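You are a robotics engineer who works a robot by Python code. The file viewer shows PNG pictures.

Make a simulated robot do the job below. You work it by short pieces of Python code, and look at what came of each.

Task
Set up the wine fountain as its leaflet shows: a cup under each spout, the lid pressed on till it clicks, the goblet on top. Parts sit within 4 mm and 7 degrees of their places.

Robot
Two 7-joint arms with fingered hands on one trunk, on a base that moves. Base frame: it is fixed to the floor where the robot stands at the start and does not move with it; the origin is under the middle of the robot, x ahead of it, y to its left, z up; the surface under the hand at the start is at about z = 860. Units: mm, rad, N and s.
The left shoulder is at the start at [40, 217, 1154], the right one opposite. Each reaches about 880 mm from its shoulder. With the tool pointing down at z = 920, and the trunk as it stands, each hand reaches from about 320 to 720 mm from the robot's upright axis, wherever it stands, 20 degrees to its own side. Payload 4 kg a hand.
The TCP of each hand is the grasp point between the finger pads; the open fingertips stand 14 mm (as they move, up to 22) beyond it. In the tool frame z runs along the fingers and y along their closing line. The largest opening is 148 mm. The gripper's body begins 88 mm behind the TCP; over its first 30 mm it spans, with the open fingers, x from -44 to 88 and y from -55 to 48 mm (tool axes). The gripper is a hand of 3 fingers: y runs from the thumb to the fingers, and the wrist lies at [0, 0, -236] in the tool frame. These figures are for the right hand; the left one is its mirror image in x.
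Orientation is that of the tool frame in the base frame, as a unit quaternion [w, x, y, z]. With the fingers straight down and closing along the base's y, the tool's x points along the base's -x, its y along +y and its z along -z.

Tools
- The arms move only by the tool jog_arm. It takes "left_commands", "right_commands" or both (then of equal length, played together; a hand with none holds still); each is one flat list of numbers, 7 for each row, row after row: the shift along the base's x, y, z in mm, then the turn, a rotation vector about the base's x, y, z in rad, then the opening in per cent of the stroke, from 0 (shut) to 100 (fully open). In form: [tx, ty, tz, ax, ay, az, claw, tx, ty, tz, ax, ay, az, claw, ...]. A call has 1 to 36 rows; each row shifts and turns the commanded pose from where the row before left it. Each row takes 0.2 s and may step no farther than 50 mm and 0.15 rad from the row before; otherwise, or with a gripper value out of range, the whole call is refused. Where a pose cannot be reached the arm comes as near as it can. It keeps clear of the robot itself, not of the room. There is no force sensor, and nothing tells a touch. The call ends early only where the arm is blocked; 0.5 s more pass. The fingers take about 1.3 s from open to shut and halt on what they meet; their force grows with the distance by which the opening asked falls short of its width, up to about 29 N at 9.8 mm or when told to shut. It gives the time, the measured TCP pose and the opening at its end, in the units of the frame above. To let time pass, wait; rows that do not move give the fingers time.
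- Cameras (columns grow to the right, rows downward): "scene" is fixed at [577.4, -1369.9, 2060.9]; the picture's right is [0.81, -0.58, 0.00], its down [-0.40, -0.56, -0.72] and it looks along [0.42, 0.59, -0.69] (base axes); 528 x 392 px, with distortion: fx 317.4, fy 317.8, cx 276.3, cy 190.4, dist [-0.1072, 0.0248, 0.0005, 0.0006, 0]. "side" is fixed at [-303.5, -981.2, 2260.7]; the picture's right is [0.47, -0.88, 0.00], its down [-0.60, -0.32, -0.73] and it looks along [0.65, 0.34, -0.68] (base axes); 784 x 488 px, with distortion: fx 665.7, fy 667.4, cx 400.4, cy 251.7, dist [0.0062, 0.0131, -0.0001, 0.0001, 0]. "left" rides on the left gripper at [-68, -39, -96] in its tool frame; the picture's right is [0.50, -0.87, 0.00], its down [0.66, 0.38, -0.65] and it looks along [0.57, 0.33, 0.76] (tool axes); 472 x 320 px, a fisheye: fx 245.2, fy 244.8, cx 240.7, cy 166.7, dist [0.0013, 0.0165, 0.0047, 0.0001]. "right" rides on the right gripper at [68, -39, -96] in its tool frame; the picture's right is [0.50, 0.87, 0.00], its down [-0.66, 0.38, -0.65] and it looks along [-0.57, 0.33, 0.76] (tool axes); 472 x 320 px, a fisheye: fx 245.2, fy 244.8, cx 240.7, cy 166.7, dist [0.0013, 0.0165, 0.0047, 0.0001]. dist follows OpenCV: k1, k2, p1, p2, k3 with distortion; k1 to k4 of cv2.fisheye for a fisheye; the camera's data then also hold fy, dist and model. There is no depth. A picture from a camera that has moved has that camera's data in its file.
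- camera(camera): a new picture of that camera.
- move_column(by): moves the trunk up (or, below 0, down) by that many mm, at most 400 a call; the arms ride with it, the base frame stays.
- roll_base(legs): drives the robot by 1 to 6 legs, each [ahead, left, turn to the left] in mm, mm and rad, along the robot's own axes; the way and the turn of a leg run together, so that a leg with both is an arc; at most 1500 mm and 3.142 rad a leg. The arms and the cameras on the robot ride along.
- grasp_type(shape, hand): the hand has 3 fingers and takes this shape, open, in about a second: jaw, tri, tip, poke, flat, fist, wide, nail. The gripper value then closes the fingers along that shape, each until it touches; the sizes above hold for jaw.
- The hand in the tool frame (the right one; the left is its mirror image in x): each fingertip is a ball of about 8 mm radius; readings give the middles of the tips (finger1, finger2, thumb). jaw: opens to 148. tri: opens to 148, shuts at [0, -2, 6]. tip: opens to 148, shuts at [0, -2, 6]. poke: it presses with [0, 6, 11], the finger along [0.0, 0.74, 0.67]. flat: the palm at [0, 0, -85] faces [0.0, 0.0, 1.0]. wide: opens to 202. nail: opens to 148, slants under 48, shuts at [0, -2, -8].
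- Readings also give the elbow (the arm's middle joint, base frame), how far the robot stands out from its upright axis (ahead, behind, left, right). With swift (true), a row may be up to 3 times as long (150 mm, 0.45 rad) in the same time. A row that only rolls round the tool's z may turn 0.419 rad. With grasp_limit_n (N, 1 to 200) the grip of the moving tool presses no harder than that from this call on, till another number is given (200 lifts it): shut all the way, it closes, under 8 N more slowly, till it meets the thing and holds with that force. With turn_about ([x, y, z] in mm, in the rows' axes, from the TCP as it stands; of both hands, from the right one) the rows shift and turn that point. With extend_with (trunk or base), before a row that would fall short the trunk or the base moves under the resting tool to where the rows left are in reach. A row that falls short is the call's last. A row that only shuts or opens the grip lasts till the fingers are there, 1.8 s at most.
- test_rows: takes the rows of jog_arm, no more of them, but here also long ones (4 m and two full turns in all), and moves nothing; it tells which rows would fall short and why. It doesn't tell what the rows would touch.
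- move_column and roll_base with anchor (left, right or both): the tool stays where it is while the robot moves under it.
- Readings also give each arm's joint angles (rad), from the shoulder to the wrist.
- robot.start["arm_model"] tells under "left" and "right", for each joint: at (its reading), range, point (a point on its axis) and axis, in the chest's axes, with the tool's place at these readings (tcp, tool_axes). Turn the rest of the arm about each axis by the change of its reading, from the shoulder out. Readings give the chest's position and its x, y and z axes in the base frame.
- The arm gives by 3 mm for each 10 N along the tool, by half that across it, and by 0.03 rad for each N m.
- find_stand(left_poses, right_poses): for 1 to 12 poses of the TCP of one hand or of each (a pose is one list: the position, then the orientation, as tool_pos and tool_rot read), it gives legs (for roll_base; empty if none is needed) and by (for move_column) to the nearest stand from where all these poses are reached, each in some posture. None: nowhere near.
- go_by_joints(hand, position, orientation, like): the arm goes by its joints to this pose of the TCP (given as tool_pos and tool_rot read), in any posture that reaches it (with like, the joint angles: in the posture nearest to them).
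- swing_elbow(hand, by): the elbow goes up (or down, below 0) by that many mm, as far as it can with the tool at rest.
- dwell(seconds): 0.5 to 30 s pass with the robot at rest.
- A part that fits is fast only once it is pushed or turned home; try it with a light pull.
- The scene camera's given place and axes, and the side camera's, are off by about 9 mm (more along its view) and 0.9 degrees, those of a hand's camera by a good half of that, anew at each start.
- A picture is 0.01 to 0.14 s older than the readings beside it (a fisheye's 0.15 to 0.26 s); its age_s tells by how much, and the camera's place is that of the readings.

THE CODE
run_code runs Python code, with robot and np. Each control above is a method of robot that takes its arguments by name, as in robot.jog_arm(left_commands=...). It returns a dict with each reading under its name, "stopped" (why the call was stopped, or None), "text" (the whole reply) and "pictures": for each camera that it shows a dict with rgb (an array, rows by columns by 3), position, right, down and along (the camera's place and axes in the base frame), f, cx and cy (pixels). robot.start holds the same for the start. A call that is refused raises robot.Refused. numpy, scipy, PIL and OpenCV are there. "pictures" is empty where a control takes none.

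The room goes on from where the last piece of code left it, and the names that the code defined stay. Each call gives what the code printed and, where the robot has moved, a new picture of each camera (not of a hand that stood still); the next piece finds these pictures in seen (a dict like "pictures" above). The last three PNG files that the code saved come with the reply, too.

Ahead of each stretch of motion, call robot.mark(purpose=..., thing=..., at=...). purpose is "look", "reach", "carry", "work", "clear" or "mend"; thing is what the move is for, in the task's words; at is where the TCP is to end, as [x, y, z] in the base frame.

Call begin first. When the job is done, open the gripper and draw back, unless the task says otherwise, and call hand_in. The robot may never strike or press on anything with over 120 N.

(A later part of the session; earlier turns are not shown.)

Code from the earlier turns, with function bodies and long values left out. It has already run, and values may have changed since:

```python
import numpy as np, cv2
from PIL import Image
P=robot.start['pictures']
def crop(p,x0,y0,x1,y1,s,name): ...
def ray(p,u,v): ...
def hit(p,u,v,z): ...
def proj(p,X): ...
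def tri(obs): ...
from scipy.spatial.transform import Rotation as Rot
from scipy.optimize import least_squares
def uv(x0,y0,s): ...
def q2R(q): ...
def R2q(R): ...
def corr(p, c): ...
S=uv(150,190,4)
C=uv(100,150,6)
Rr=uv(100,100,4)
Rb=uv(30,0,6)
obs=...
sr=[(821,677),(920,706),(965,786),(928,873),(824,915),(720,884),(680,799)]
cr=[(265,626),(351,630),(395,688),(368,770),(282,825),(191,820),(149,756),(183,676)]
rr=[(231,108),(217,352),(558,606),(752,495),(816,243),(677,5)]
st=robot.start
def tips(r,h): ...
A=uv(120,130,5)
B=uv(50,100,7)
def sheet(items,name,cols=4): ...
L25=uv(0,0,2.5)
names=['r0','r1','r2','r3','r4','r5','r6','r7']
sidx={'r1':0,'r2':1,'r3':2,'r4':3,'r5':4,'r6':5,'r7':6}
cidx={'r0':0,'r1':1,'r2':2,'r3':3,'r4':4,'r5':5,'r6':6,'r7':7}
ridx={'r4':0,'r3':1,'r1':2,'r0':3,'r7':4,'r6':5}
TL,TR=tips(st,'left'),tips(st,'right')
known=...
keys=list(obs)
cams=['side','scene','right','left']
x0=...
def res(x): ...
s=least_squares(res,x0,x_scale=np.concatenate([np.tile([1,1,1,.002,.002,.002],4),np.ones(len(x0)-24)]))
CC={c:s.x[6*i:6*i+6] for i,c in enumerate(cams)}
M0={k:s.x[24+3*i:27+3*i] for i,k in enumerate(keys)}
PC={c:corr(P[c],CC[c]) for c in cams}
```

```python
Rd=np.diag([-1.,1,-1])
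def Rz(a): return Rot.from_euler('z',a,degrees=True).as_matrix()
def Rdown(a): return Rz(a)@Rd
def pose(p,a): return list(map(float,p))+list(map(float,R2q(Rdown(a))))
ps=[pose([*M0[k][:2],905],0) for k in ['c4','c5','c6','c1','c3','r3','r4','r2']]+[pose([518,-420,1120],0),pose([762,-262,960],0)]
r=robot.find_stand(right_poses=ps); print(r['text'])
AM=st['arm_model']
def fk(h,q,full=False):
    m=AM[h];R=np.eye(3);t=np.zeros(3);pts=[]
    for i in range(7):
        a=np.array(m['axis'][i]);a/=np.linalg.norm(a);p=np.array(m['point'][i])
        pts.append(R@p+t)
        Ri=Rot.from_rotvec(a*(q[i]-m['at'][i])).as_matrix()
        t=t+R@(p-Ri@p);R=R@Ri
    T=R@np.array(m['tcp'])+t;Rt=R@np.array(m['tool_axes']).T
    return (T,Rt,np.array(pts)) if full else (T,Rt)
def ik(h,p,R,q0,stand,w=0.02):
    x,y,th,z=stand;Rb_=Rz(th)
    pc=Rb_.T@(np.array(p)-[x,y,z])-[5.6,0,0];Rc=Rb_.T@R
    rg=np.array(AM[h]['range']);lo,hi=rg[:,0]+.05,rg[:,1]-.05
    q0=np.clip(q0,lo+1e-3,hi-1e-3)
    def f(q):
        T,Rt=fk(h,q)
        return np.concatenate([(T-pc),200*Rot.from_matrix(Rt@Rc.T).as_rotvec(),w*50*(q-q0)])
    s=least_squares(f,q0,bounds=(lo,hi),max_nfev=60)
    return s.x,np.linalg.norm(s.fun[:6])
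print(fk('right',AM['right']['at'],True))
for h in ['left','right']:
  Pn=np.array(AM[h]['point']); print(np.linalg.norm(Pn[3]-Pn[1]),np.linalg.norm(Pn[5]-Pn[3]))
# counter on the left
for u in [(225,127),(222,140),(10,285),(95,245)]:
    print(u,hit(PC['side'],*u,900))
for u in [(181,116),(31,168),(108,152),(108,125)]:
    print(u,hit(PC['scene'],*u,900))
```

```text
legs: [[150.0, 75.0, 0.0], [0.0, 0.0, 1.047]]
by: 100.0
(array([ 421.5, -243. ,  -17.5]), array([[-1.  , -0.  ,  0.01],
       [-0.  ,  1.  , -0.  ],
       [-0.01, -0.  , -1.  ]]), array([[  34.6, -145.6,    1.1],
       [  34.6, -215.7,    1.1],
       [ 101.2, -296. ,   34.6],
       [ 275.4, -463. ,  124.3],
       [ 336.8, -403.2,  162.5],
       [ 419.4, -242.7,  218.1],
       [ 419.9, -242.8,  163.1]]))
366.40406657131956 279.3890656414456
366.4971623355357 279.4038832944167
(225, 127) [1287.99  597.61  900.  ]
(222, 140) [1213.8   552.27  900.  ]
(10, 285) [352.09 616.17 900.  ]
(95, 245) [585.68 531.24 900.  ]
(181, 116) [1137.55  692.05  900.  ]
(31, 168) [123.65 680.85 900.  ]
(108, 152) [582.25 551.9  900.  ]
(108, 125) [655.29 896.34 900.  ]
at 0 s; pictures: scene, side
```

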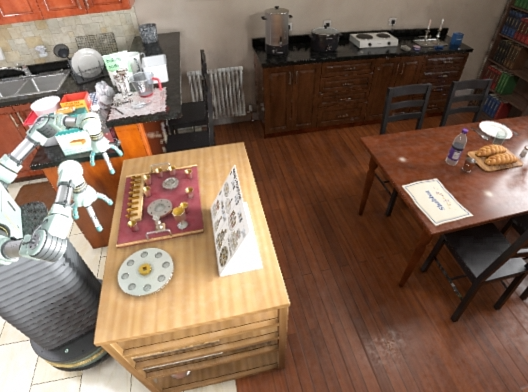

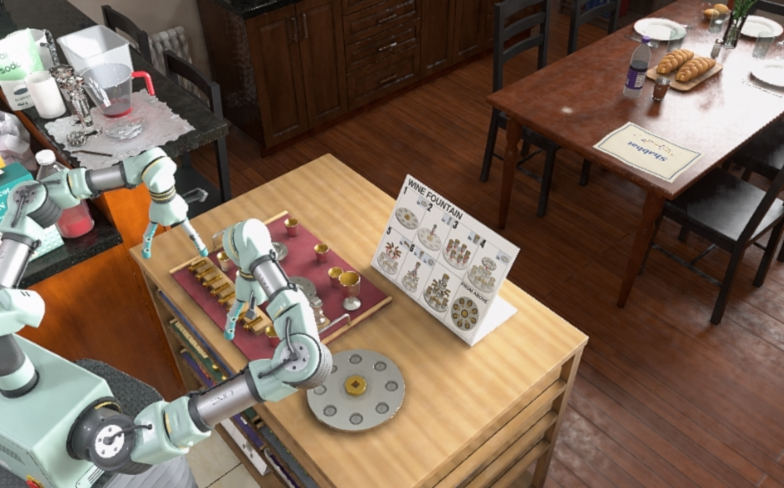

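```python
tn=-20.6
U=np.array([np.cos(np.radians(tn)),np.sin(np.radians(tn))]);V=np.array([-U[1],U[0]])
def tb(u,v): return u*U+v*V
def bt(p): return np.array([p[0]*U[0]+p[1]*U[1],p[0]*V[0]+p[1]*V[1]])
for k in ['hub','c1','c2','c3','c4','c5','c6','c7','c8','gob','dish','lid','col','t1','t2','t3','t4','T3','T4']: print(k,bt(M0[k]))
sp0=[hit(PC['left'],*L25(*a),900) for a in [(363,105),(951,22)]];print([bt(a) for a in sp0])
crop(P['side'],0,10,200,290,4,'a.png');crop(P['scene'],20,40,190,180,6,'b.png')
T={'c4':[*M0['c4'][:2],905],'c5':[*M0['c5'][:2],905],'col':[*M0['col'][:2],930],'c1':[*M0['c1'][:2],905],'s0':[*tb(540,115),900],'s7':[*tb(530,440),900],'r3':[564,-496,915],'r5':[441,-466,915],'top':[518,-420,1130]}
for tht,u0,v0,dz in [(35,130,320,60),(40,130,295,60),(45,130,275,60),(45,130,275,100),(50,120,250,80)]:
    b=tb(u0,v0);stand=(b[0],b[1],tht+tn,1155+dz);print('stand',tht,stand)
    for k,p in T.items():
        q0=np.array(AM['right']['at']);
        sh=np.array([b[0],b[1],1155+dz])+Rz(tht+tn)@[40,-217,0]
        q,e=ik('right',p,Rdown(0),q0,stand,0.005)
        print('  ',k,round(np.linalg.norm(np.array(p)+[0,0,236]-sh)),q,round(e,1))
```

```text
hub [ 632.58 -210.65]
c1 [565.79  49.98]
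c2 [821.87 112.84]
c3 [851.85 221.51]
c4 [854.22 379.3 ]
c5 [758.84 436.08]
c6 [684.11 436.49]
c7 [619.04 388.36]
c8 [623.05 287.65]
gob [804.97  22.92]
dish [693.19 144.54]
lid [746.73 337.35]
col [693.69  28.14]
t1 [900.39 478.71]
t2 [901.32 -37.65]
t3 [480.15 480.42]
t4 [484.83 -42.04]
T3 [439.98 669.9 ]
T4 [ 440.7  -494.92]
[array([522.67, 428.57]), array([525.71, 132.25])]
stand 35 (np.float64(234.2770671355711), np.float64(253.7996371438602), 14.399999999999999, 1215)
   c4 611 [ 1.43  0.62 -1.55  0.86 -2.15  1.75  1.52] 0.0
   c5 549 [ 1.4   0.65 -1.52  1.31 -2.24  1.79  1.93] 0.0
   col 432 [ 1.75  1.72 -1.9   1.88 -2.17  1.74  1.46] 0.0
   c1 310 [ 1.75  1.92 -2.    2.36 -2.33  1.72  1.76] 0.0
   s0 270 [ 1.91  1.74 -2.23  2.46 -2.35  1.7   2.06] 8.0
   s7 375 [ 1.24  0.62 -1.44  2.12 -2.5   2.03  2.61] 0.0
   r3 602 [ 1.78  1.82 -1.94  0.93 -2.03  1.69  0.42] 0.0
   r5 536 [ 1.71  2.2  -1.78  1.38 -2.17  1.76  0.47] 0.0
   top 532 [ 1.17  2.08 -0.99  1.4  -2.26  2.3   0.38] 0.0
stand 40 (np.float64(225.48102592545357), np.float64(230.39814875038587), 19.4, 1215)
   c4 603 [ 1.42  0.71 -1.55  0.93 -2.15  1.74  1.59] 0.0
   c5 543 [ 1.4   0.72 -1.52  1.34 -2.24  1.79  1.98] 0.0
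   col 416 [ 1.79  1.82 -1.91  1.95 -2.22  1.79  1.5 ] 0.0
   c1 295 [ 1.81  2.02 -2.03  2.41 -2.38  1.8   1.78] 0.0
   s0 256 [ 1.85  1.8  -2.18  2.46 -2.32  1.7   2.09] 17.2
   s7 375 [ 1.23  0.66 -1.42  2.12 -2.5   2.03  2.66] 0.0
   r3 585 [ 1.78  1.97 -1.86  1.06 -2.14  1.75  0.47] 0.0
   r5 520 [ 1.69  2.33 -1.76  1.47 -2.19  1.76  0.51] 0.0
   top 517 [ 1.23  2.2  -1.07  1.49 -2.22  2.28  0.44] 0.0
stand 45 (np.float64(218.44419295735952), np.float64(211.67695803560645), 24.4, 1215)
   c4 594 [ 1.42  0.81 -1.55  1.   -2.15  1.74  1.65] 0.0
   c5 536 [ 1.39  0.8  -1.51  1.38 -2.23  1.78  2.02] 0.0
   col 404 [ 1.81  1.93 -1.89  2.   -2.27  1.84  1.5 ] 0.0
   c1 283 [ 1.79  2.12 -2.01  2.46 -2.41  1.82  1.8 ] 0.0
   s0 244 [ 1.73  1.86 -2.08  2.46 -2.29  1.66  2.12] 24.8
   s7 372 [ 1.22  0.72 -1.41  2.13 -2.5   2.02  2.71] 0.0
   r3 574 [ 1.75  2.1  -1.8   1.14 -2.17  1.77  0.5 ] 0.0
   r5 510 [ 1.59  2.44 -1.78  1.52 -2.07  1.65  0.59] 0.0
   top 506 [ 1.27  2.32 -1.12  1.54 -2.19  2.26  0.47] 0.0
stand 45 (np.float64(218.44419295735952), np.float64(211.67695803560645), 24.4, 1255)
   c4 600 [ 1.34  0.79 -1.52  0.95 -2.13  1.65  1.66] 0.0
   c5 543 [ 1.31  0.78 -1.5   1.34 -2.24  1.7   2.04] 0.0
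   col 411 [ 1.82  1.91 -2.04  1.97 -2.24  1.67  1.58] 0.0
   c1 296 [ 1.65  2.04 -2.12  2.41 -2.41  1.53  1.98] 0.0
   s0 260 [ 1.73  1.82 -2.28  2.46 -2.42  1.5   2.27] 14.8
   s7 382 [ 1.14  0.71 -1.44  2.09 -2.56  1.95  2.71] 0.0
   r3 580 [ 1.85  2.09 -1.95  1.1  -2.14  1.67  0.53] 0.0
   r5 516 [ 1.54  2.39 -1.94  1.48 -1.91  1.41  0.67] 0.0
   top 495 [ 1.38  2.31 -1.23  1.59 -2.21  2.2   0.54] 0.0
stand 50 (np.float64(200.28755638985226), np.float64(191.7938861261791), 29.4, 1235)
   c4 600 [ 1.37  0.86 -1.53  0.95 -2.12  1.69  1.66] 0.0
   c5 544 [ 1.35  0.86 -1.51  1.34 -2.22  1.73  2.04] 0.0
   col 404 [ 1.83  2.   -1.95  2.   -2.29  1.8   1.55] 0.0
   c1 286 [ 1.67  2.13 -2.04  2.45 -2.4   1.65  1.95] 0.0
   s0 250 [ 1.67  1.88 -2.13  2.46 -2.34  1.56  2.24] 21.1
   s7 383 [ 1.18  0.78 -1.41  2.09 -2.5   1.96  2.73] 0.0
   r3 570 [ 1.77  2.19 -1.84  1.17 -2.17  1.73  0.55] 0.0
   r5 505 [ 1.58  2.52 -1.85  1.54 -2.02  1.55  0.66] 0.0
   top 494 [ 1.34  2.4  -1.2   1.6  -2.19  2.23  0.54] 0.0
at 0 s; pictures: a.png, b.png
```

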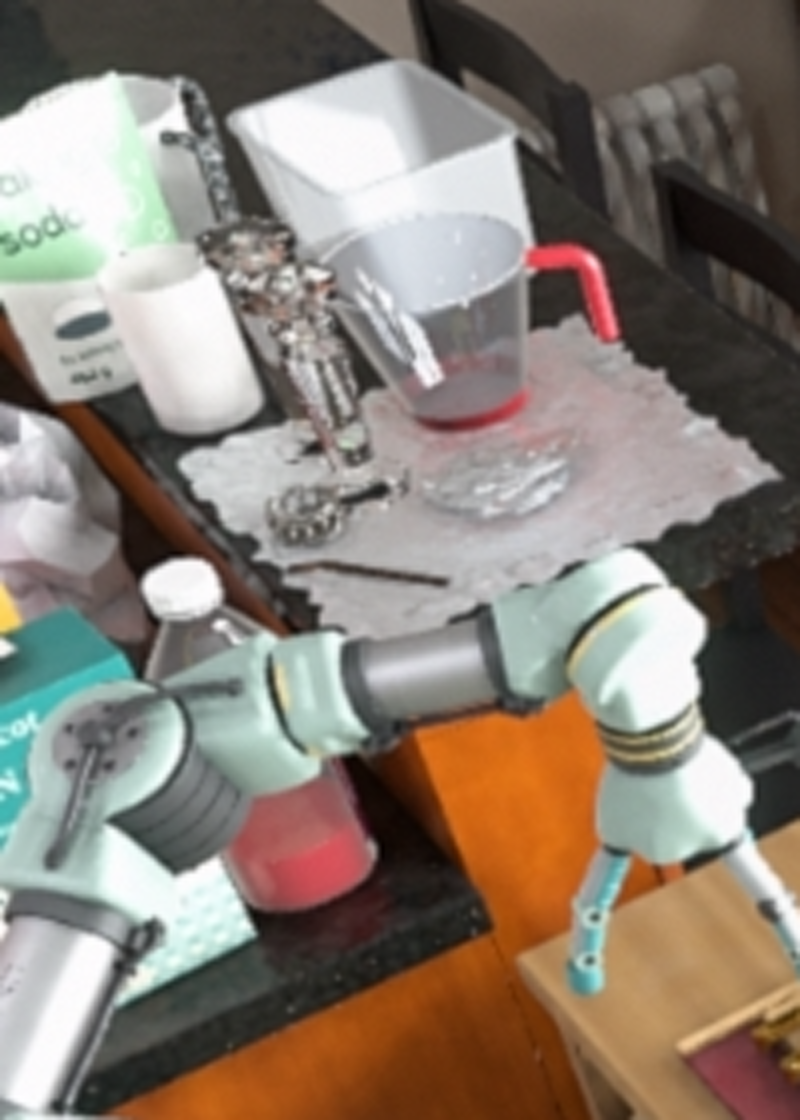

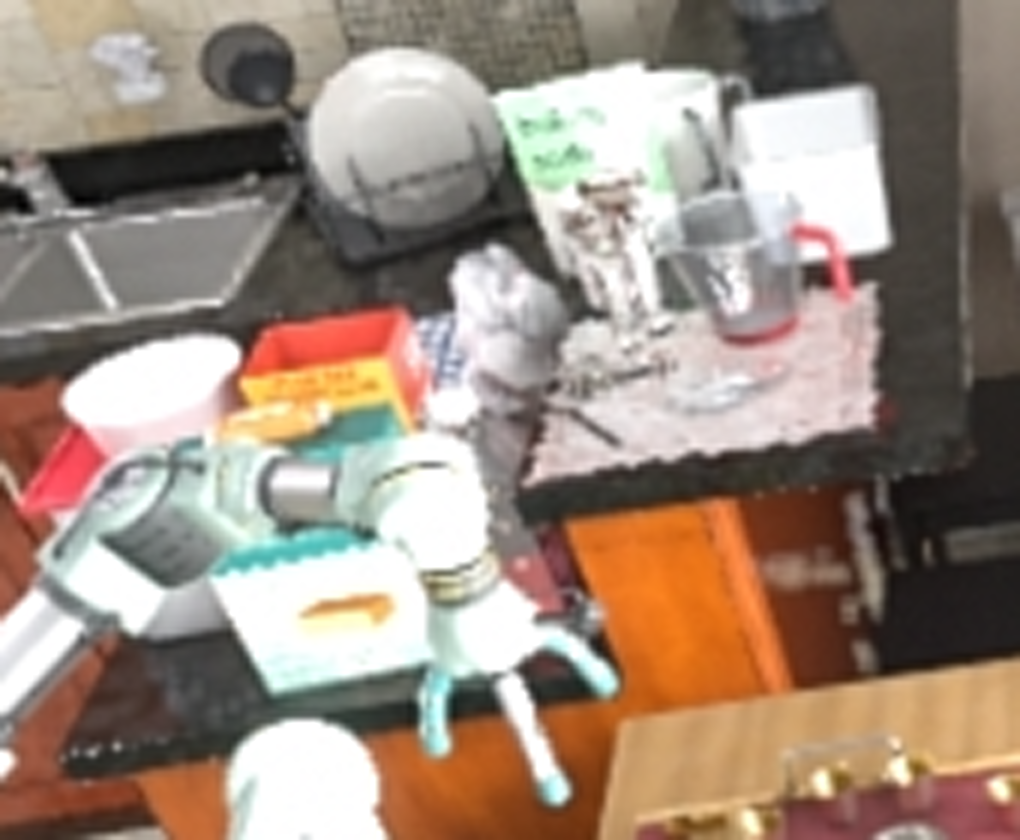

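```python
a=uv(0,10,4);b=uv(20,40,6)
for n,p,q in [('cap',(181,582),(452,402)),('boxcorner',(72,608),(395,403)),('bar corner',(880,520),(968,437)),('jughandle',(590,258),(830,238)),('straw',(447,582),(618,443)),('counter corner',(490,915),(600,645))]:
    X,e=tri([(PC['side'],*a(*p)),(PC['scene'],*b(*q))]);print(n,X,bt(X),e)
print(bt(hit(PC['scene'],*b(527,485),1070)))
tht,u0,v0=38,125,300
bb=tb(u0,v0)
for nm in ['left_tool_pos','left_elbow','right_tool_pos','right_elbow']:
    p=np.array(st[nm]);print(nm,bt(bb+(Rz(tht+tn)@p)[:2]),p[2])
for dz in [0,60,120,170]:
    stand=(bb[0],bb[1],tht+tn,1155+dz);print('stand',tht,stand)
    for k,p in T.items():
        q0=np.array(AM['right']['at']);
        sh=np.array([bb[0],bb[1],1155+dz])+Rz(tht+tn)@[40,-217,0]
        q,e=ik('right',p,Rdown(0),q0,stand,0.005)
        print('  ',k,round(np.linalg.norm(np.array(p)+[0,0,236]-sh)),q,round(e,1))
```

```text
cap [ 614.44  634.96 1175.56] [351.74 810.54] [array([-0., -0.]), array([0., 0.])]
boxcorner [ 563.7   688.45 1168.  ] [285.43 842.77] [array([-0.1, -0.2]), array([0. , 0.1])]
bar corner [1056.48  402.59 1064.99] [847.28 748.57] [array([-1.3, -6.6]), array([-0.3,  3.5])]
jughandle [1021.5   615.09 1239.19] [739.77 935.16] [array([-0.1, -0.4]), array([-0. ,  0.2])]
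straw [ 744.58  532.2  1129.48] [509.72 760.14] [array([-0.1, -0.2]), array([-0. ,  0.1])]
counter corner [647.34 478.86 927.39] [437.47 676.  ] [array([-1.8, -6.9]), array([-0.2,  3.4])]
[390.63 815.24]
left_tool_pos [488.64 746.92] 1104.2
left_elbow [213.58 774.28] 1295.5
right_tool_pos [615.81 373.31] 1130.3
right_elbow [634.75 108.04] 1275.0
stand 38 (np.float64(222.55993648878223), np.float64(236.83765467110427), 17.4, 1155)
   c4 608 [ 1.55  0.67 -1.59  0.89 -2.16  1.87  1.5 ] 0.0
   c5 547 [ 1.52  0.68 -1.53  1.32 -2.22  1.91  1.9 ] 0.0
   col 423 [ 1.8   1.76 -1.73  1.92 -2.26  2.03  1.36] 0.0
   c1 295 [ 1.82  1.97 -1.8   2.42 -2.3   2.02  1.66] 0.0
   s0 254 [ 2.04  1.78 -2.06  2.46 -2.24  2.    1.92] 18.4
   s7 374 [ 1.37  0.64 -1.39  2.12 -2.4   2.11  2.61] 0.0
   r3 588 [ 1.64  1.9  -1.61  1.04 -2.23  1.93  0.39] 0.0
   r5 521 [ 1.59  2.27 -1.59  1.46 -2.2   1.91  0.45] 0.0
   top 543 [ 0.96  2.18 -0.83  1.34 -2.17  2.35  0.33] 0.0
stand 38 (np.float64(222.55993648878223), np.float64(236.83765467110427), 17.4, 1215)
   c4 612 [ 1.43  0.65 -1.55  0.84 -2.15  1.75  1.54] 0.0
   c5 552 [ 1.4   0.67 -1.52  1.29 -2.24  1.79  1.94] 0.0
   col 425 [ 1.77  1.76 -1.9   1.91 -2.19  1.76  1.5 ] 0.0
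   c1 304 [ 1.76  1.95 -2.01  2.38 -2.34  1.74  1.8 ] 0.0
   s0 265 [ 1.91  1.76 -2.24  2.46 -2.34  1.7   2.1 ] 11.1
   s7 382 [ 1.24  0.64 -1.43  2.09 -2.5   2.02  2.63] 0.0
   r3 592 [ 1.8   1.9  -1.89  1.01 -2.11  1.74  0.46] 0.0
   r5 525 [ 1.69  2.27 -1.77  1.44 -2.18  1.75  0.52] 0.0
   top 522 [ 1.21  2.14 -1.03  1.46 -2.24  2.3   0.43] 0.0
stand 38 (np.float64(222.55993648878223), np.float64(236.83765467110427), 17.4, 1275)
   c4 622 [ 1.32  0.59 -1.52  0.73 -2.13  1.63  1.53] 0.0
   c5 563 [ 1.29  0.64 -1.51  1.22 -2.25  1.67  1.96] 0.0
   col 436 [ 1.7   1.71 -2.06  1.86 -2.12  1.47  1.63] 0.0
   c1 324 [ 1.66  1.87 -2.19  2.31 -2.38  1.42  1.99] 0.0
   s0 289 [ 1.52  1.64 -2.18  2.44 -2.49  1.38  2.39] 0.0
   s7 399 [ 1.16  0.63 -1.51  2.02 -2.55  1.88  2.66] 0.0
   r3 601 [ 1.62  1.81 -2.15  0.93 -1.63  1.35  0.55] 0.0
   r5 535 [ 1.71  2.23 -1.98  1.38 -2.04  1.5   0.61] 0.0
   top 508 [ 1.41  2.13 -1.25  1.53 -2.26  2.19  0.52] 0.0
stand 38 (np.float64(222.55993648878223), np.float64(236.83765467110427), 17.4, 1325)
   c4 635 [ 1.24  0.51 -1.49  0.55 -2.1   1.53  1.47] 0.0
   c5 577 [ 1.23  0.6  -1.55  1.13 -2.2   1.54  1.97] 0.0
   col 452 [ 1.56  1.63 -2.12  1.8  -2.04  1.22  1.74] 0.0
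   c1 347 [ 1.63  1.76 -2.38  2.22 -2.41  1.18  2.17] 0.0
   s0 316 [ 1.28  1.53 -2.13  2.34 -2.57  1.18  2.56] 0.0
   s7 419 [ 1.03  0.61 -1.49  1.94 -2.64  1.83  2.63] 0.0
   r3 613 [ 1.51  1.65 -2.52  0.82 -1.03  1.07  0.45] 0.0
   r5 549 [ 1.88  2.23 -2.13  1.3  -2.1   1.45  0.6 ] 0.0
   top 502 [ 1.54  2.14 -1.44  1.56 -2.26  2.07  0.6 ] 0.0
at 0 s; pictures: none, as the robot has not moved
```

```python
LOG=[]
def show(r,h='right'):
    R=q2R(r[h+'_tool_rot']);rv=Rot.from_matrix(R@Rd.T).as_euler('zyx',degrees=True)
    print('t',r['clock'],'stop',r['stopped'],'pos',r[h+'_tool_pos'],'yaw,ty,tx',rv,'w',r[h+'_gripper_width'],'q',r[h+'_joint angles'],'chest',r['chest position'])
robot.mark(purpose='reach',thing='column',at=[660,-218,1100])
rows=[]
for f in [.15,.35,.35,.15]: rows+=[-110*f,-60*f,40*f,0,0,0,100]
r=robot.jog_arm(left_commands=rows);show(r,'left');print(r['left_elbow'],r['stands out'],list(r['pictures']))
r=robot.move_column(by=70);show(r,'left')
bb=tb(112,315);print(bb)
```

```text
t 2.0 stop None pos [450.0, 68.2, 1146.4] yaw,ty,tx [0.11 0.23 0.11] w 148.2 q [2.094, 0.379, -1.581, 1.632, -1.805, 2.128, -1.014] chest [5.3, 0.0, 1155.4]
[347.2, 325.2, 1330.9] [545.0, 276.0, 384.0, 533.0] []
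t 3.6 stop None pos [450.3, 67.0, 1215.3] yaw,ty,tx [-0.    0.23  0.11] w 148.2 q [2.084, 0.38, -1.571, 1.637, -1.819, 2.135, -1.011] chest [5.8, -1.0, 1223.7]
[215.67 255.45]
at 4 s; pictures: scene, right, left, side
```

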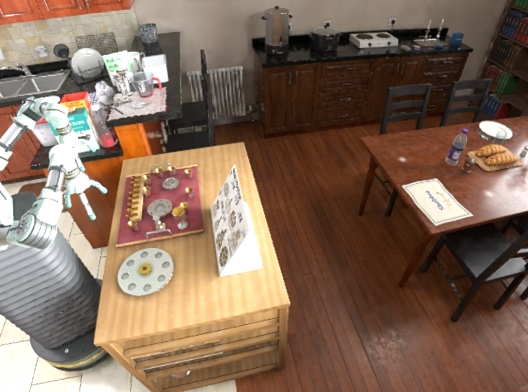

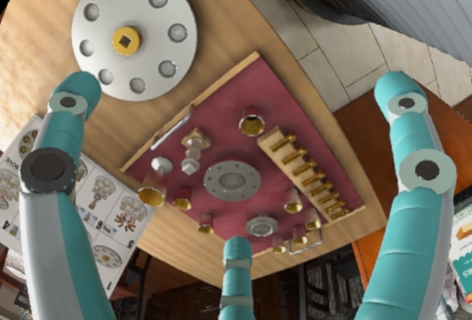

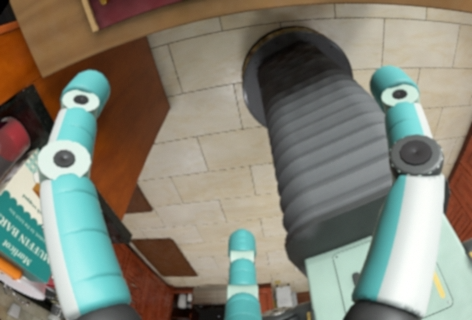

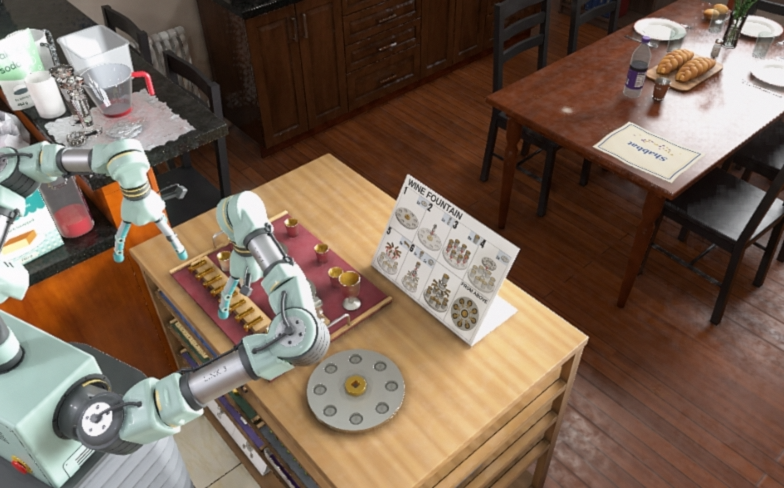

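```python
PICS=[]
def keep(p,r,tag,cam='right'):
    p=dict(p);p['tag']=tag;p['cam']=cam;p['tp']=np.array(r['right_tool_pos']);p['tR']=q2R(r['right_tool_rot']);p['tips']=np.array(r['right_fingertips']);p['w']=r['right_gripper_width'];PICS.append(p);return len(PICS)-1
keep(P['right'],st,'start');keep(seen['right'],r,'up')
P1=dict(seen)
r=robot.roll_base(legs=[[215,255,0],[0,0,0.304]]);show(r);print(r['text'])
```

```text
t 6.9 stop None pos [700.1, 152.2, 1200.0] yaw,ty,tx [17.36  0.11 -0.02] w 148.0 q [2.032, 0.824, -1.504, 1.84, -2.04, 2.374, 1.772] chest [220.5, 257.2, 1224.9]
clock: 6.9
left_tool_pos: [624.2, 456.3, 1215.6]
left_tool_rot: [-0.002, -0.15, 0.989, 0.001]
left_gripper_width: 148.2
left_shape: jaw
left_fingertips: [[-70.6, 41.1, 5.6], [70.6, 40.5, 6.7], [0.1, -81.8, 5.8]]
left_joint angles: [2.086, 0.379, -1.571, 1.635, -1.817, 2.136, -1.014]
left_elbow: [448.4, 666.4, 1396.6]
right_tool_pos: [700.1, 152.2, 1200.0]
right_tool_rot: [-0.001, -0.151, 0.989, 0.0]
right_gripper_width: 148.0
right_shape: jaw
right_fingertips: [[71.0, 41.2, 5.7], [-70.3, 41.1, 4.8], [0.0, -82.1, 6.6]]
right_joint angles: [2.032, 0.824, -1.504, 1.84, -2.04, 2.374, 1.772]
right_elbow: [622.3, -103.5, 1347.5]
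trunk travel left (down, up): [-396.0, 110.0]
robot x, y, heading: [218.7, 254.4, 0.3]
stands out: [546.0, 276.0, 383.0, 534.0]
chest position: [220.5, 257.2, 1224.9]
chest axes: [[0.9548, 0.2972, -0.0048], [-0.2972, 0.9548, 0.0014], [0.005, 0.0001, 1.0]]
at 7 s; pictures: scene, right, left, side
```

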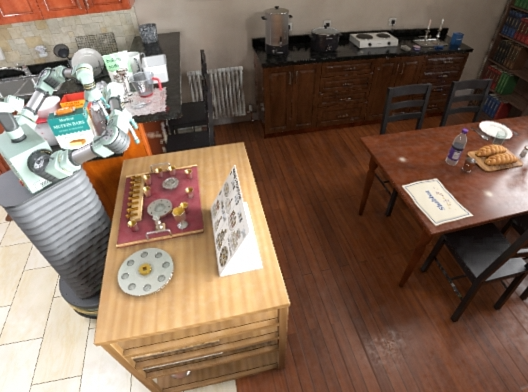

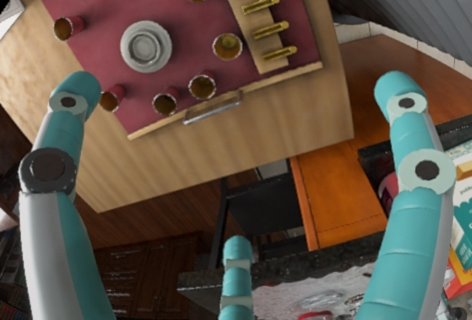

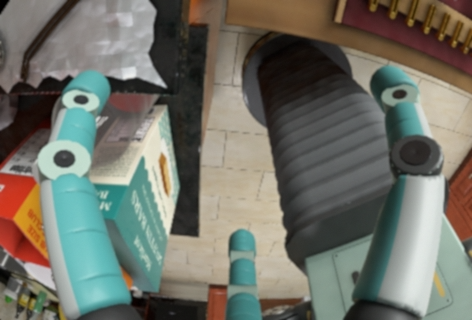

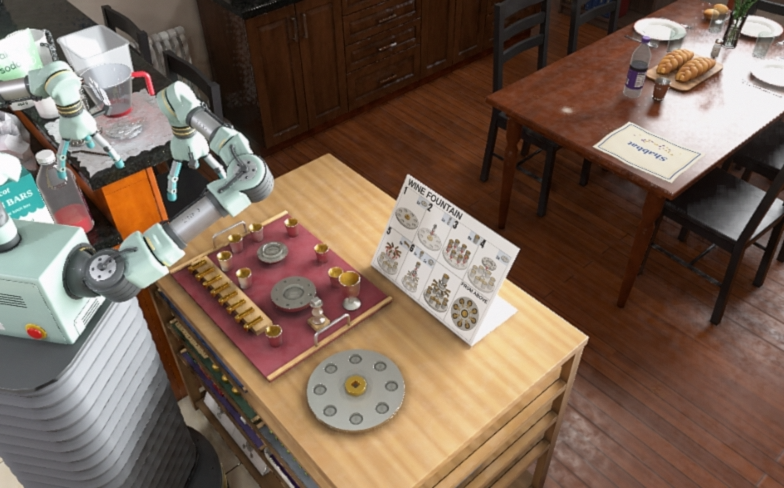

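```python
keep(seen['right'],r,'stand');P2=dict(seen)
# average a few frames against grain
def avg(cam,n=6):
    ps=[robot.camera(camera=cam)['pictures'][cam] for i in range(n)]
    p=dict(ps[-1]);p['rgb']=np.clip(np.mean([q['rgb'].astype(float) for q in ps],0)+.5,0,255).astype(np.uint8);return p
SD=avg('side',8)
crop(SD,165,205,395,385,5,'a.png')
# rectify the leaflet
src=np.float32([[360+286/6,165+53/6],[360+962/6,165+500/6],[360+668/6,165+1086/6],[360+64/6,165+597/6]])-.4
H=cv2.getPerspectiveTransform(src,np.float32([[0,0],[1400,0],[1400,990],[0,990]]))
im=cv2.warpPerspective(SD['rgb'],H,(1400,990),flags=cv2.INTER_LANCZOS4)
bl=cv2.GaussianBlur(im,(0,0),8);Image.fromarray(cv2.addWeighted(im,1.8,bl,-.8,0)).save('b.png')
crop(seen['right'],30,0,330,150,4,'c.png')
a=uv(360,165,6);b=uv(100,150,6)
for p,q in [((286,53),(810,88)),((962,500),(895,480)),((668,1086),(724,755)),((64,597),(665,355))]:
    X,e=tri([(PC['side'],*a(*p)),(PC['scene'],*b(*q))]);print(X,bt(X),e)
```

```text
[1073.61 -279.27 1122.07] [1103.22  116.33] [array([0.1, 0.5]), array([ 0. , -0.3])]
[ 918.57 -673.94 1132.91] [1096.95 -307.66] [array([-0.4, -1. ]), array([-0. ,  0.7])]
[ 786.6  -619.35  860.17] [ 954.22 -302.99] [array([-0.1, -0.2]), array([0. , 0.2])]
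[ 928.49 -231.    862.17] [950.39 110.45] [array([0.4, 1.1]), array([ 0. , -0.7])]
at 7 s; pictures: a.png, b.png, c.png
```

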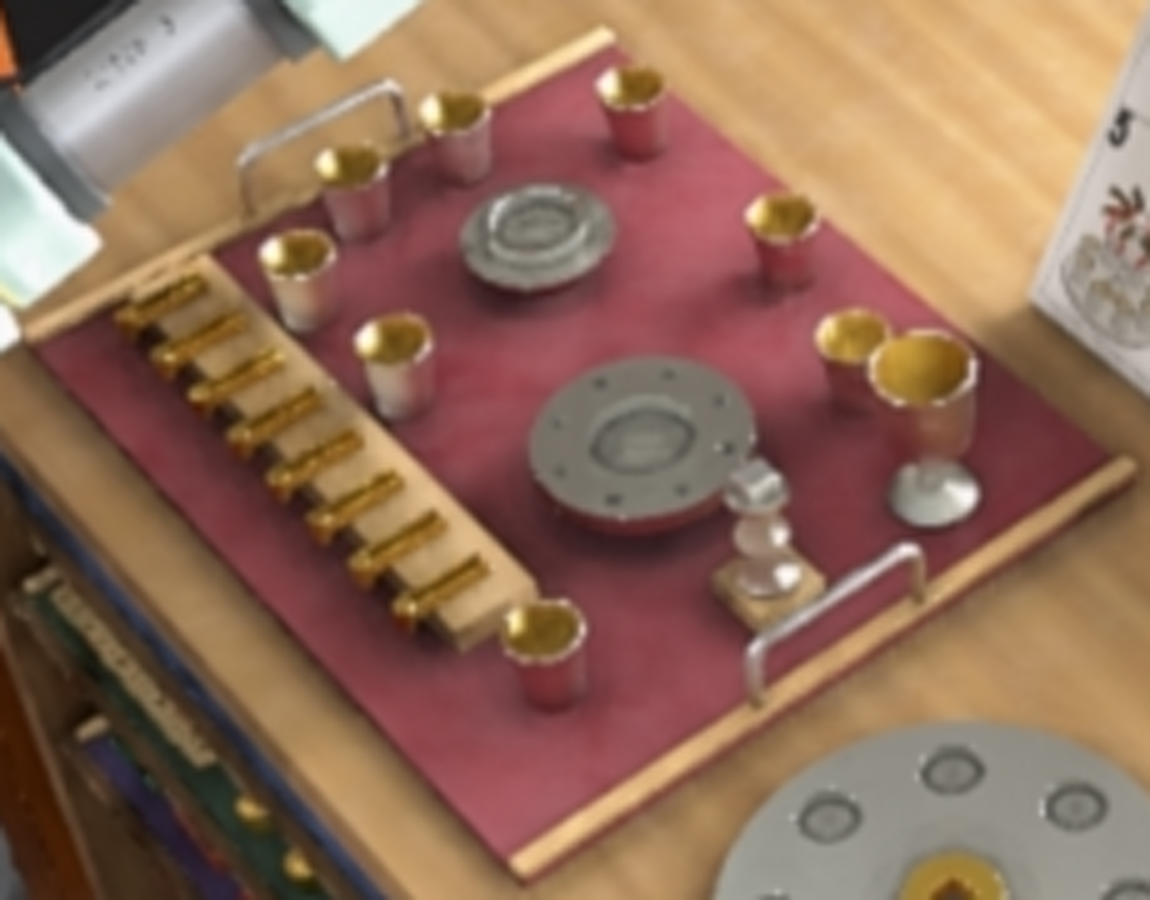

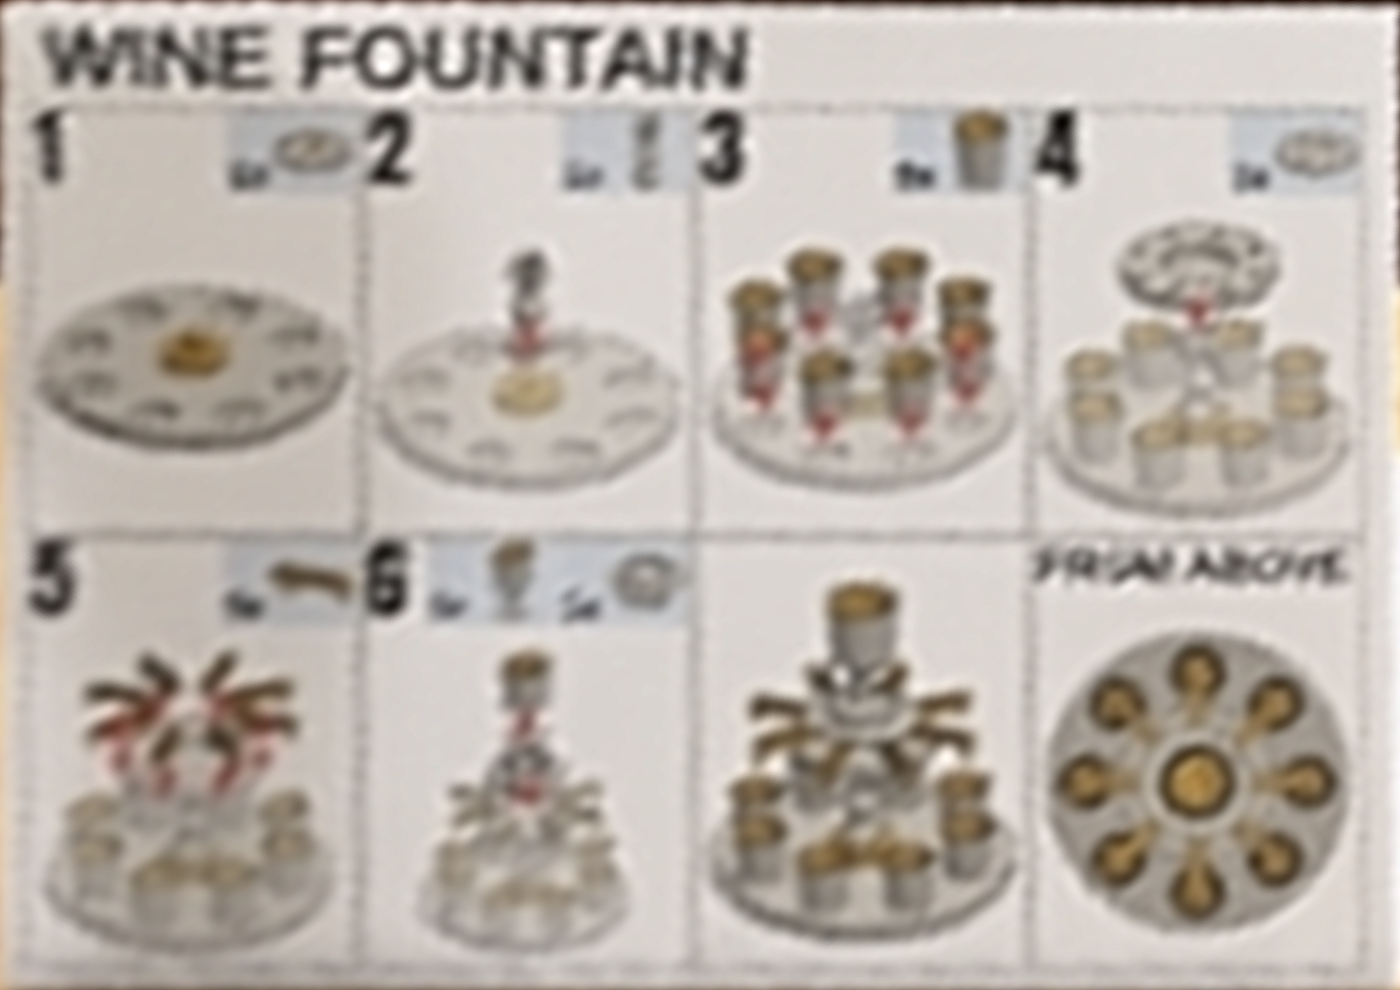

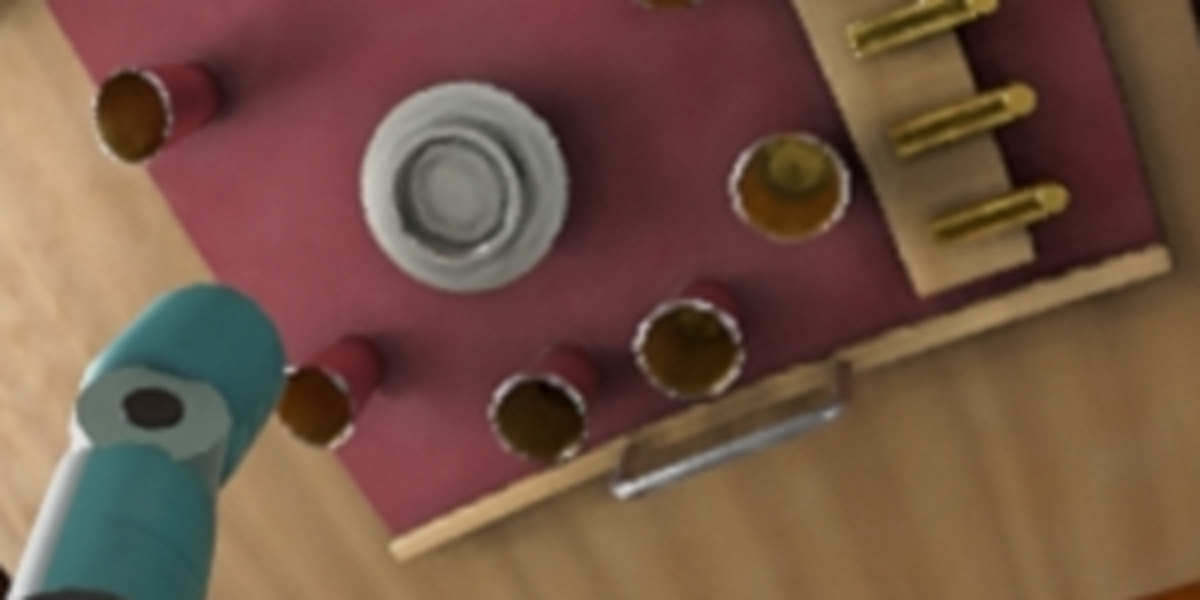

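```python
class Cm: pass
cm=Cm();cm.p=np.array(r['right_tool_pos']);cm.R=q2R(r['right_tool_rot']);cm.g=100.;cm.yaw=17.36;last=r
def pct(w): return float(np.clip(w/148*100,0,100))
def plan(wps,vmax=42,wmax=0.14,ease=True):
    # wps: (pos, yaw deg, opening % or None[, vmax]) ; straight pieces, eased at start and end
    pts=[(cm.p.copy(),cm.yaw,cm.g)];cost=[]
    for w in wps:
        p=np.array(w[0],float);y=pts[-1][1] if w[1] is None else w[1];g=pts[-1][2] if w[2] is None else w[2]
        v=w[3] if len(w)>3 else vmax
        cost.append(max(np.linalg.norm(p-pts[-1][0])/v,abs(np.radians(y-pts[-1][1]))/wmax,1e-3));pts.append((p,y,g))
    out=[]
    for i,c in enumerate(cost):
        n=max(1,int(np.ceil(c-1e-6)));fr=list(np.arange(1,n+1)/n)
        if ease and n>=2:
            e0=(i==0);e1=(i==len(cost)-1)
            m=int(np.ceil(c+0.5*e0+0.5*e1));st_=np.ones(m)
            if e0: st_[0]=.5
            if e1: st_[-1]=.5
            fr=list(np.cumsum(st_)/st_.sum())
        a,b=pts[i],pts[i+1]
        for f in fr: out.append((a[0]+(b[0]-a[0])*f,a[1]+(b[1]-a[1])*f,a[2]+(b[2]-a[2])*f))
    return out
TILT=np.zeros(3)
def torows(path):
    p,R=cm.p.copy(),cm.R.copy();rows=[]
    for q,y,g in path:
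        R2=Rot.from_rotvec(TILT).as_matrix()@Rdown(y);rv=Rot.from_matrix(R2@R.T).as_rotvec()
        rows.append([*map(float,q-p),*map(float,rv),float(g)]);p,R=q,R2
    return rows,p,R
def go(wps,test=False,quiet=False,vmax=42,wmax=.14,ease=True,**kw):
    global last
    path=plan(wps,vmax,wmax,ease)
    if test:
        rows,p,R=torows(path[:36]);t=robot.test_rows(right_commands=sum(rows,[]));print(len(path),t['text']);return t
    while path:
        part,path=path[:36],path[36:]
        rows,p,R=torows(part)
        r=robot.jog_arm(right_commands=sum(rows,[]),**kw);last=r
        cm.p,cm.R,cm.yaw,cm.g=p,R,part[-1][1],part[-1][2]
        if r['stopped']: print('STOPPED',r['stopped'],r['text']);break
    if not quiet: show(r);print('   err',np.array(r['right_tool_pos'])-cm.p,np.degrees(Rot.from_matrix(q2R(r['right_tool_rot'])@cm.R.T).as_rotvec()))
    return r
def snap(tag,n=4):
    global last
    rs=[robot.camera(camera='right') for i in range(n+1)]
    ps=[x['pictures']['right'] for x in rs[1:]]
    p=dict(ps[-1]);p['rgb']=np.clip(np.mean([q['rgb'].astype(float) for q in ps],0)+.5,0,255).astype(np.uint8)
    if 'right_tool_pos' in rs[-1]: last=rs[-1]
    i=keep(p,last,tag);return i
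robot.mark(purpose='reach',thing='column',at=[659,-218,1020])
go([([685,15,1137],10,None)]);i=snap('way1');print(last['text'])
go([([668,-135,1068],0,None)]);i=snap('way2')
crop(PICS[-2],0,0,472,320,2.5,'a.png');crop(PICS[-1],0,0,472,320,2.5,'b.png')
```

```text
t 9.3 stop None pos [681.9, 14.0, 1139.9] yaw,ty,tx [10.1   0.1  -0.12] w 148.0 q [2.016, 1.225, -1.585, 2.042, -2.133, 2.367, 1.672] chest [219.0, 256.3, 1224.6]
   err [-3.1 -1.   2.9] [-0.12  0.1   0.1 ]
clock: 9.3
left_tool_pos: [623.6, 456.5, 1214.7]
left_tool_rot: [-0.002, -0.15, 0.989, 0.001]
left_gripper_width: 148.2
left_shape: jaw
left_fingertips: [[-70.6, 41.1, 5.6], [70.6, 40.5, 6.7], [0.1, -81.8, 5.8]]
left_joint angles: [2.086, 0.38, -1.573, 1.634, -1.817, 2.136, -1.016]
left_elbow: [448.4, 666.4, 1396.6]
right_tool_pos: [681.9, 14.0, 1139.9]
right_tool_rot: [-0.001, -0.088, 0.996, -0.001]
right_gripper_width: 148.0
right_shape: jaw
right_fingertips: [[71.0, 41.2, 5.7], [-70.3, 41.1, 4.8], [0.0, -82.1, 6.6]]
right_joint angles: [2.016, 1.225, -1.585, 2.042, -2.133, 2.367, 1.672]
right_elbow: [546.1, -214.2, 1289.4]
right joints allow a turn about the tool's z of: [1.571, -4.712]
trunk travel left (down, up): [-396.0, 110.0]
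robot x, y, heading: [218.7, 254.4, 0.3]
stands out: [545.0, 276.0, 383.0, 620.0]
chest position: [219.0, 256.3, 1224.6]
chest axes: [[0.9549, 0.2968, -0.004], [-0.2968, 0.9549, 0.0013], [0.0042, -0.0001, 1.0]]
t 10.9 stop None pos [665.5, -134.1, 1069.7] yaw,ty,tx [ 0.11  0.   -0.  ] w 148.0 q [1.957, 1.613, -1.655, 1.998, -2.332, 2.344, 1.403] chest [219.1, 255.7, 1223.8]
   err [-2.5  0.9  1.7] [0.   0.   0.11]
at 11 s; pictures: scene, right, side, a.png, b.png
```

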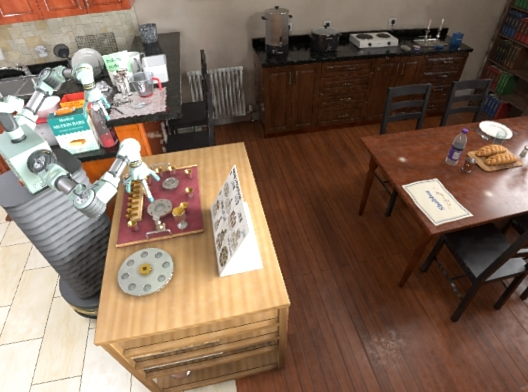

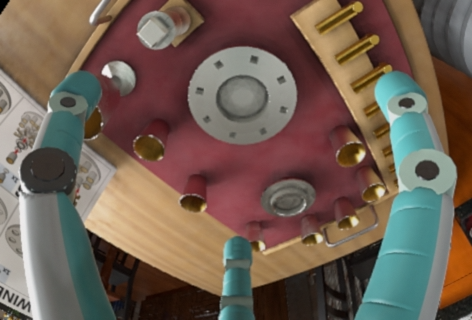

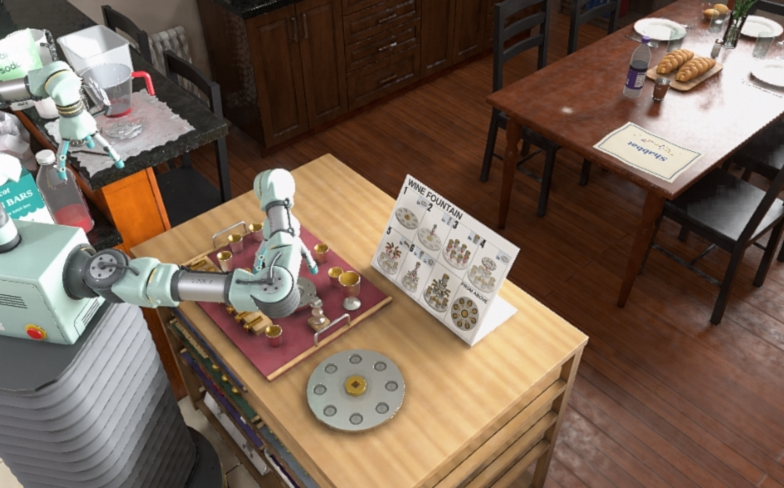

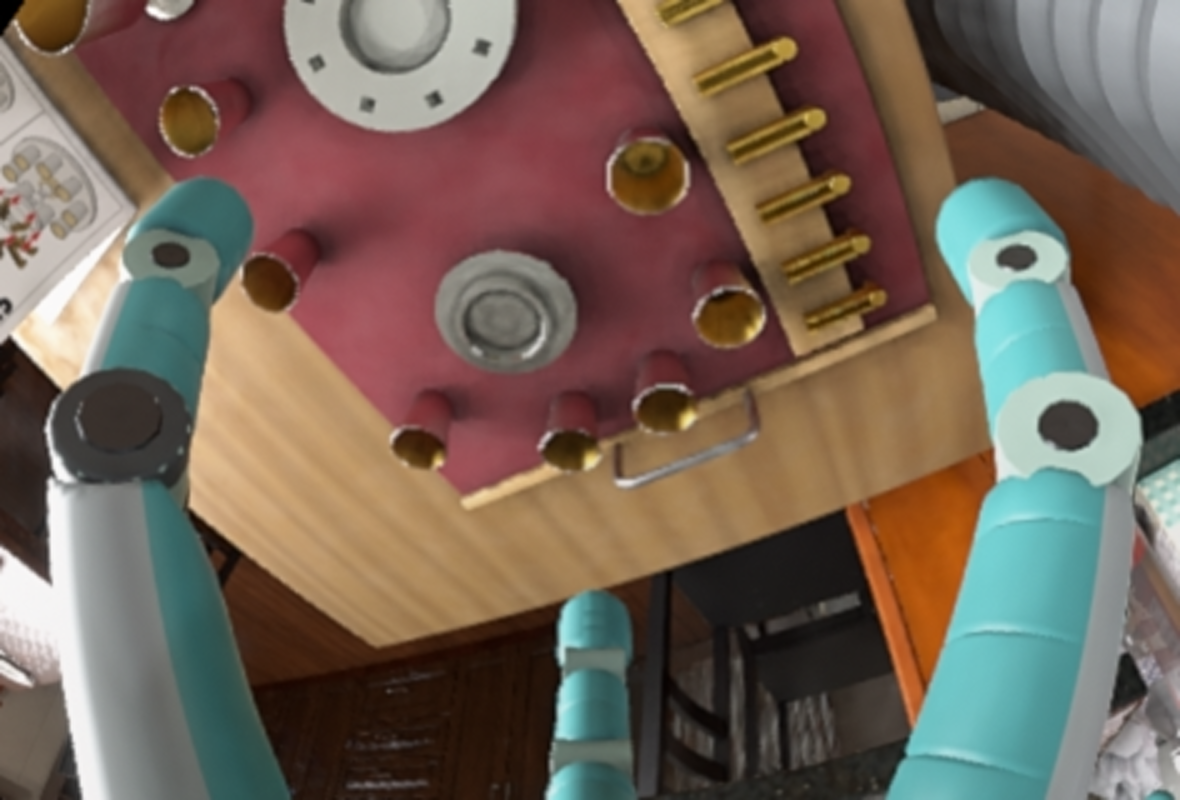

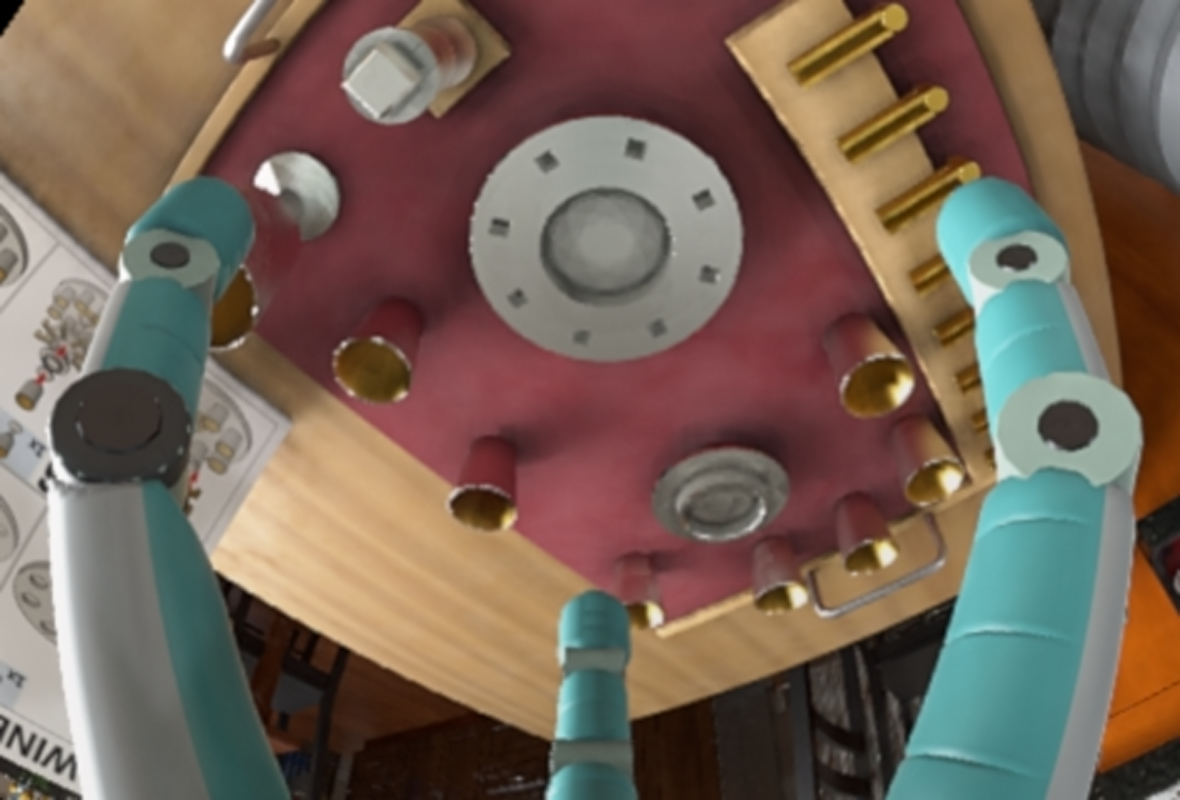

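```python
go([([661,-218,1000],-10,62)]);i=snap('colhover')
crop(PICS[-1],150,20,330,180,6,'a.png');crop(PICS[-2],120,0,320,160,5,'b.png');print(last['right_fingertips'])
```

```text
t 12.3 stop None pos [660.1, -218.1, 1002.1] yaw,ty,tx [-9.98  0.11  0.01] w 93.9 q [1.936, 1.765, -1.805, 1.855, -2.327, 2.11, 1.415] chest [217.7, 257.1, 1224.3]
   err [-0.9 -0.1  2.1] [0.01 0.11 0.02]
[[44.7, 25.3, 6.1], [-43.6, 24.8, 5.0], [-0.1, -57.1, 5.9]]
at 12 s; pictures: scene, right, side, a.png, b.png
```

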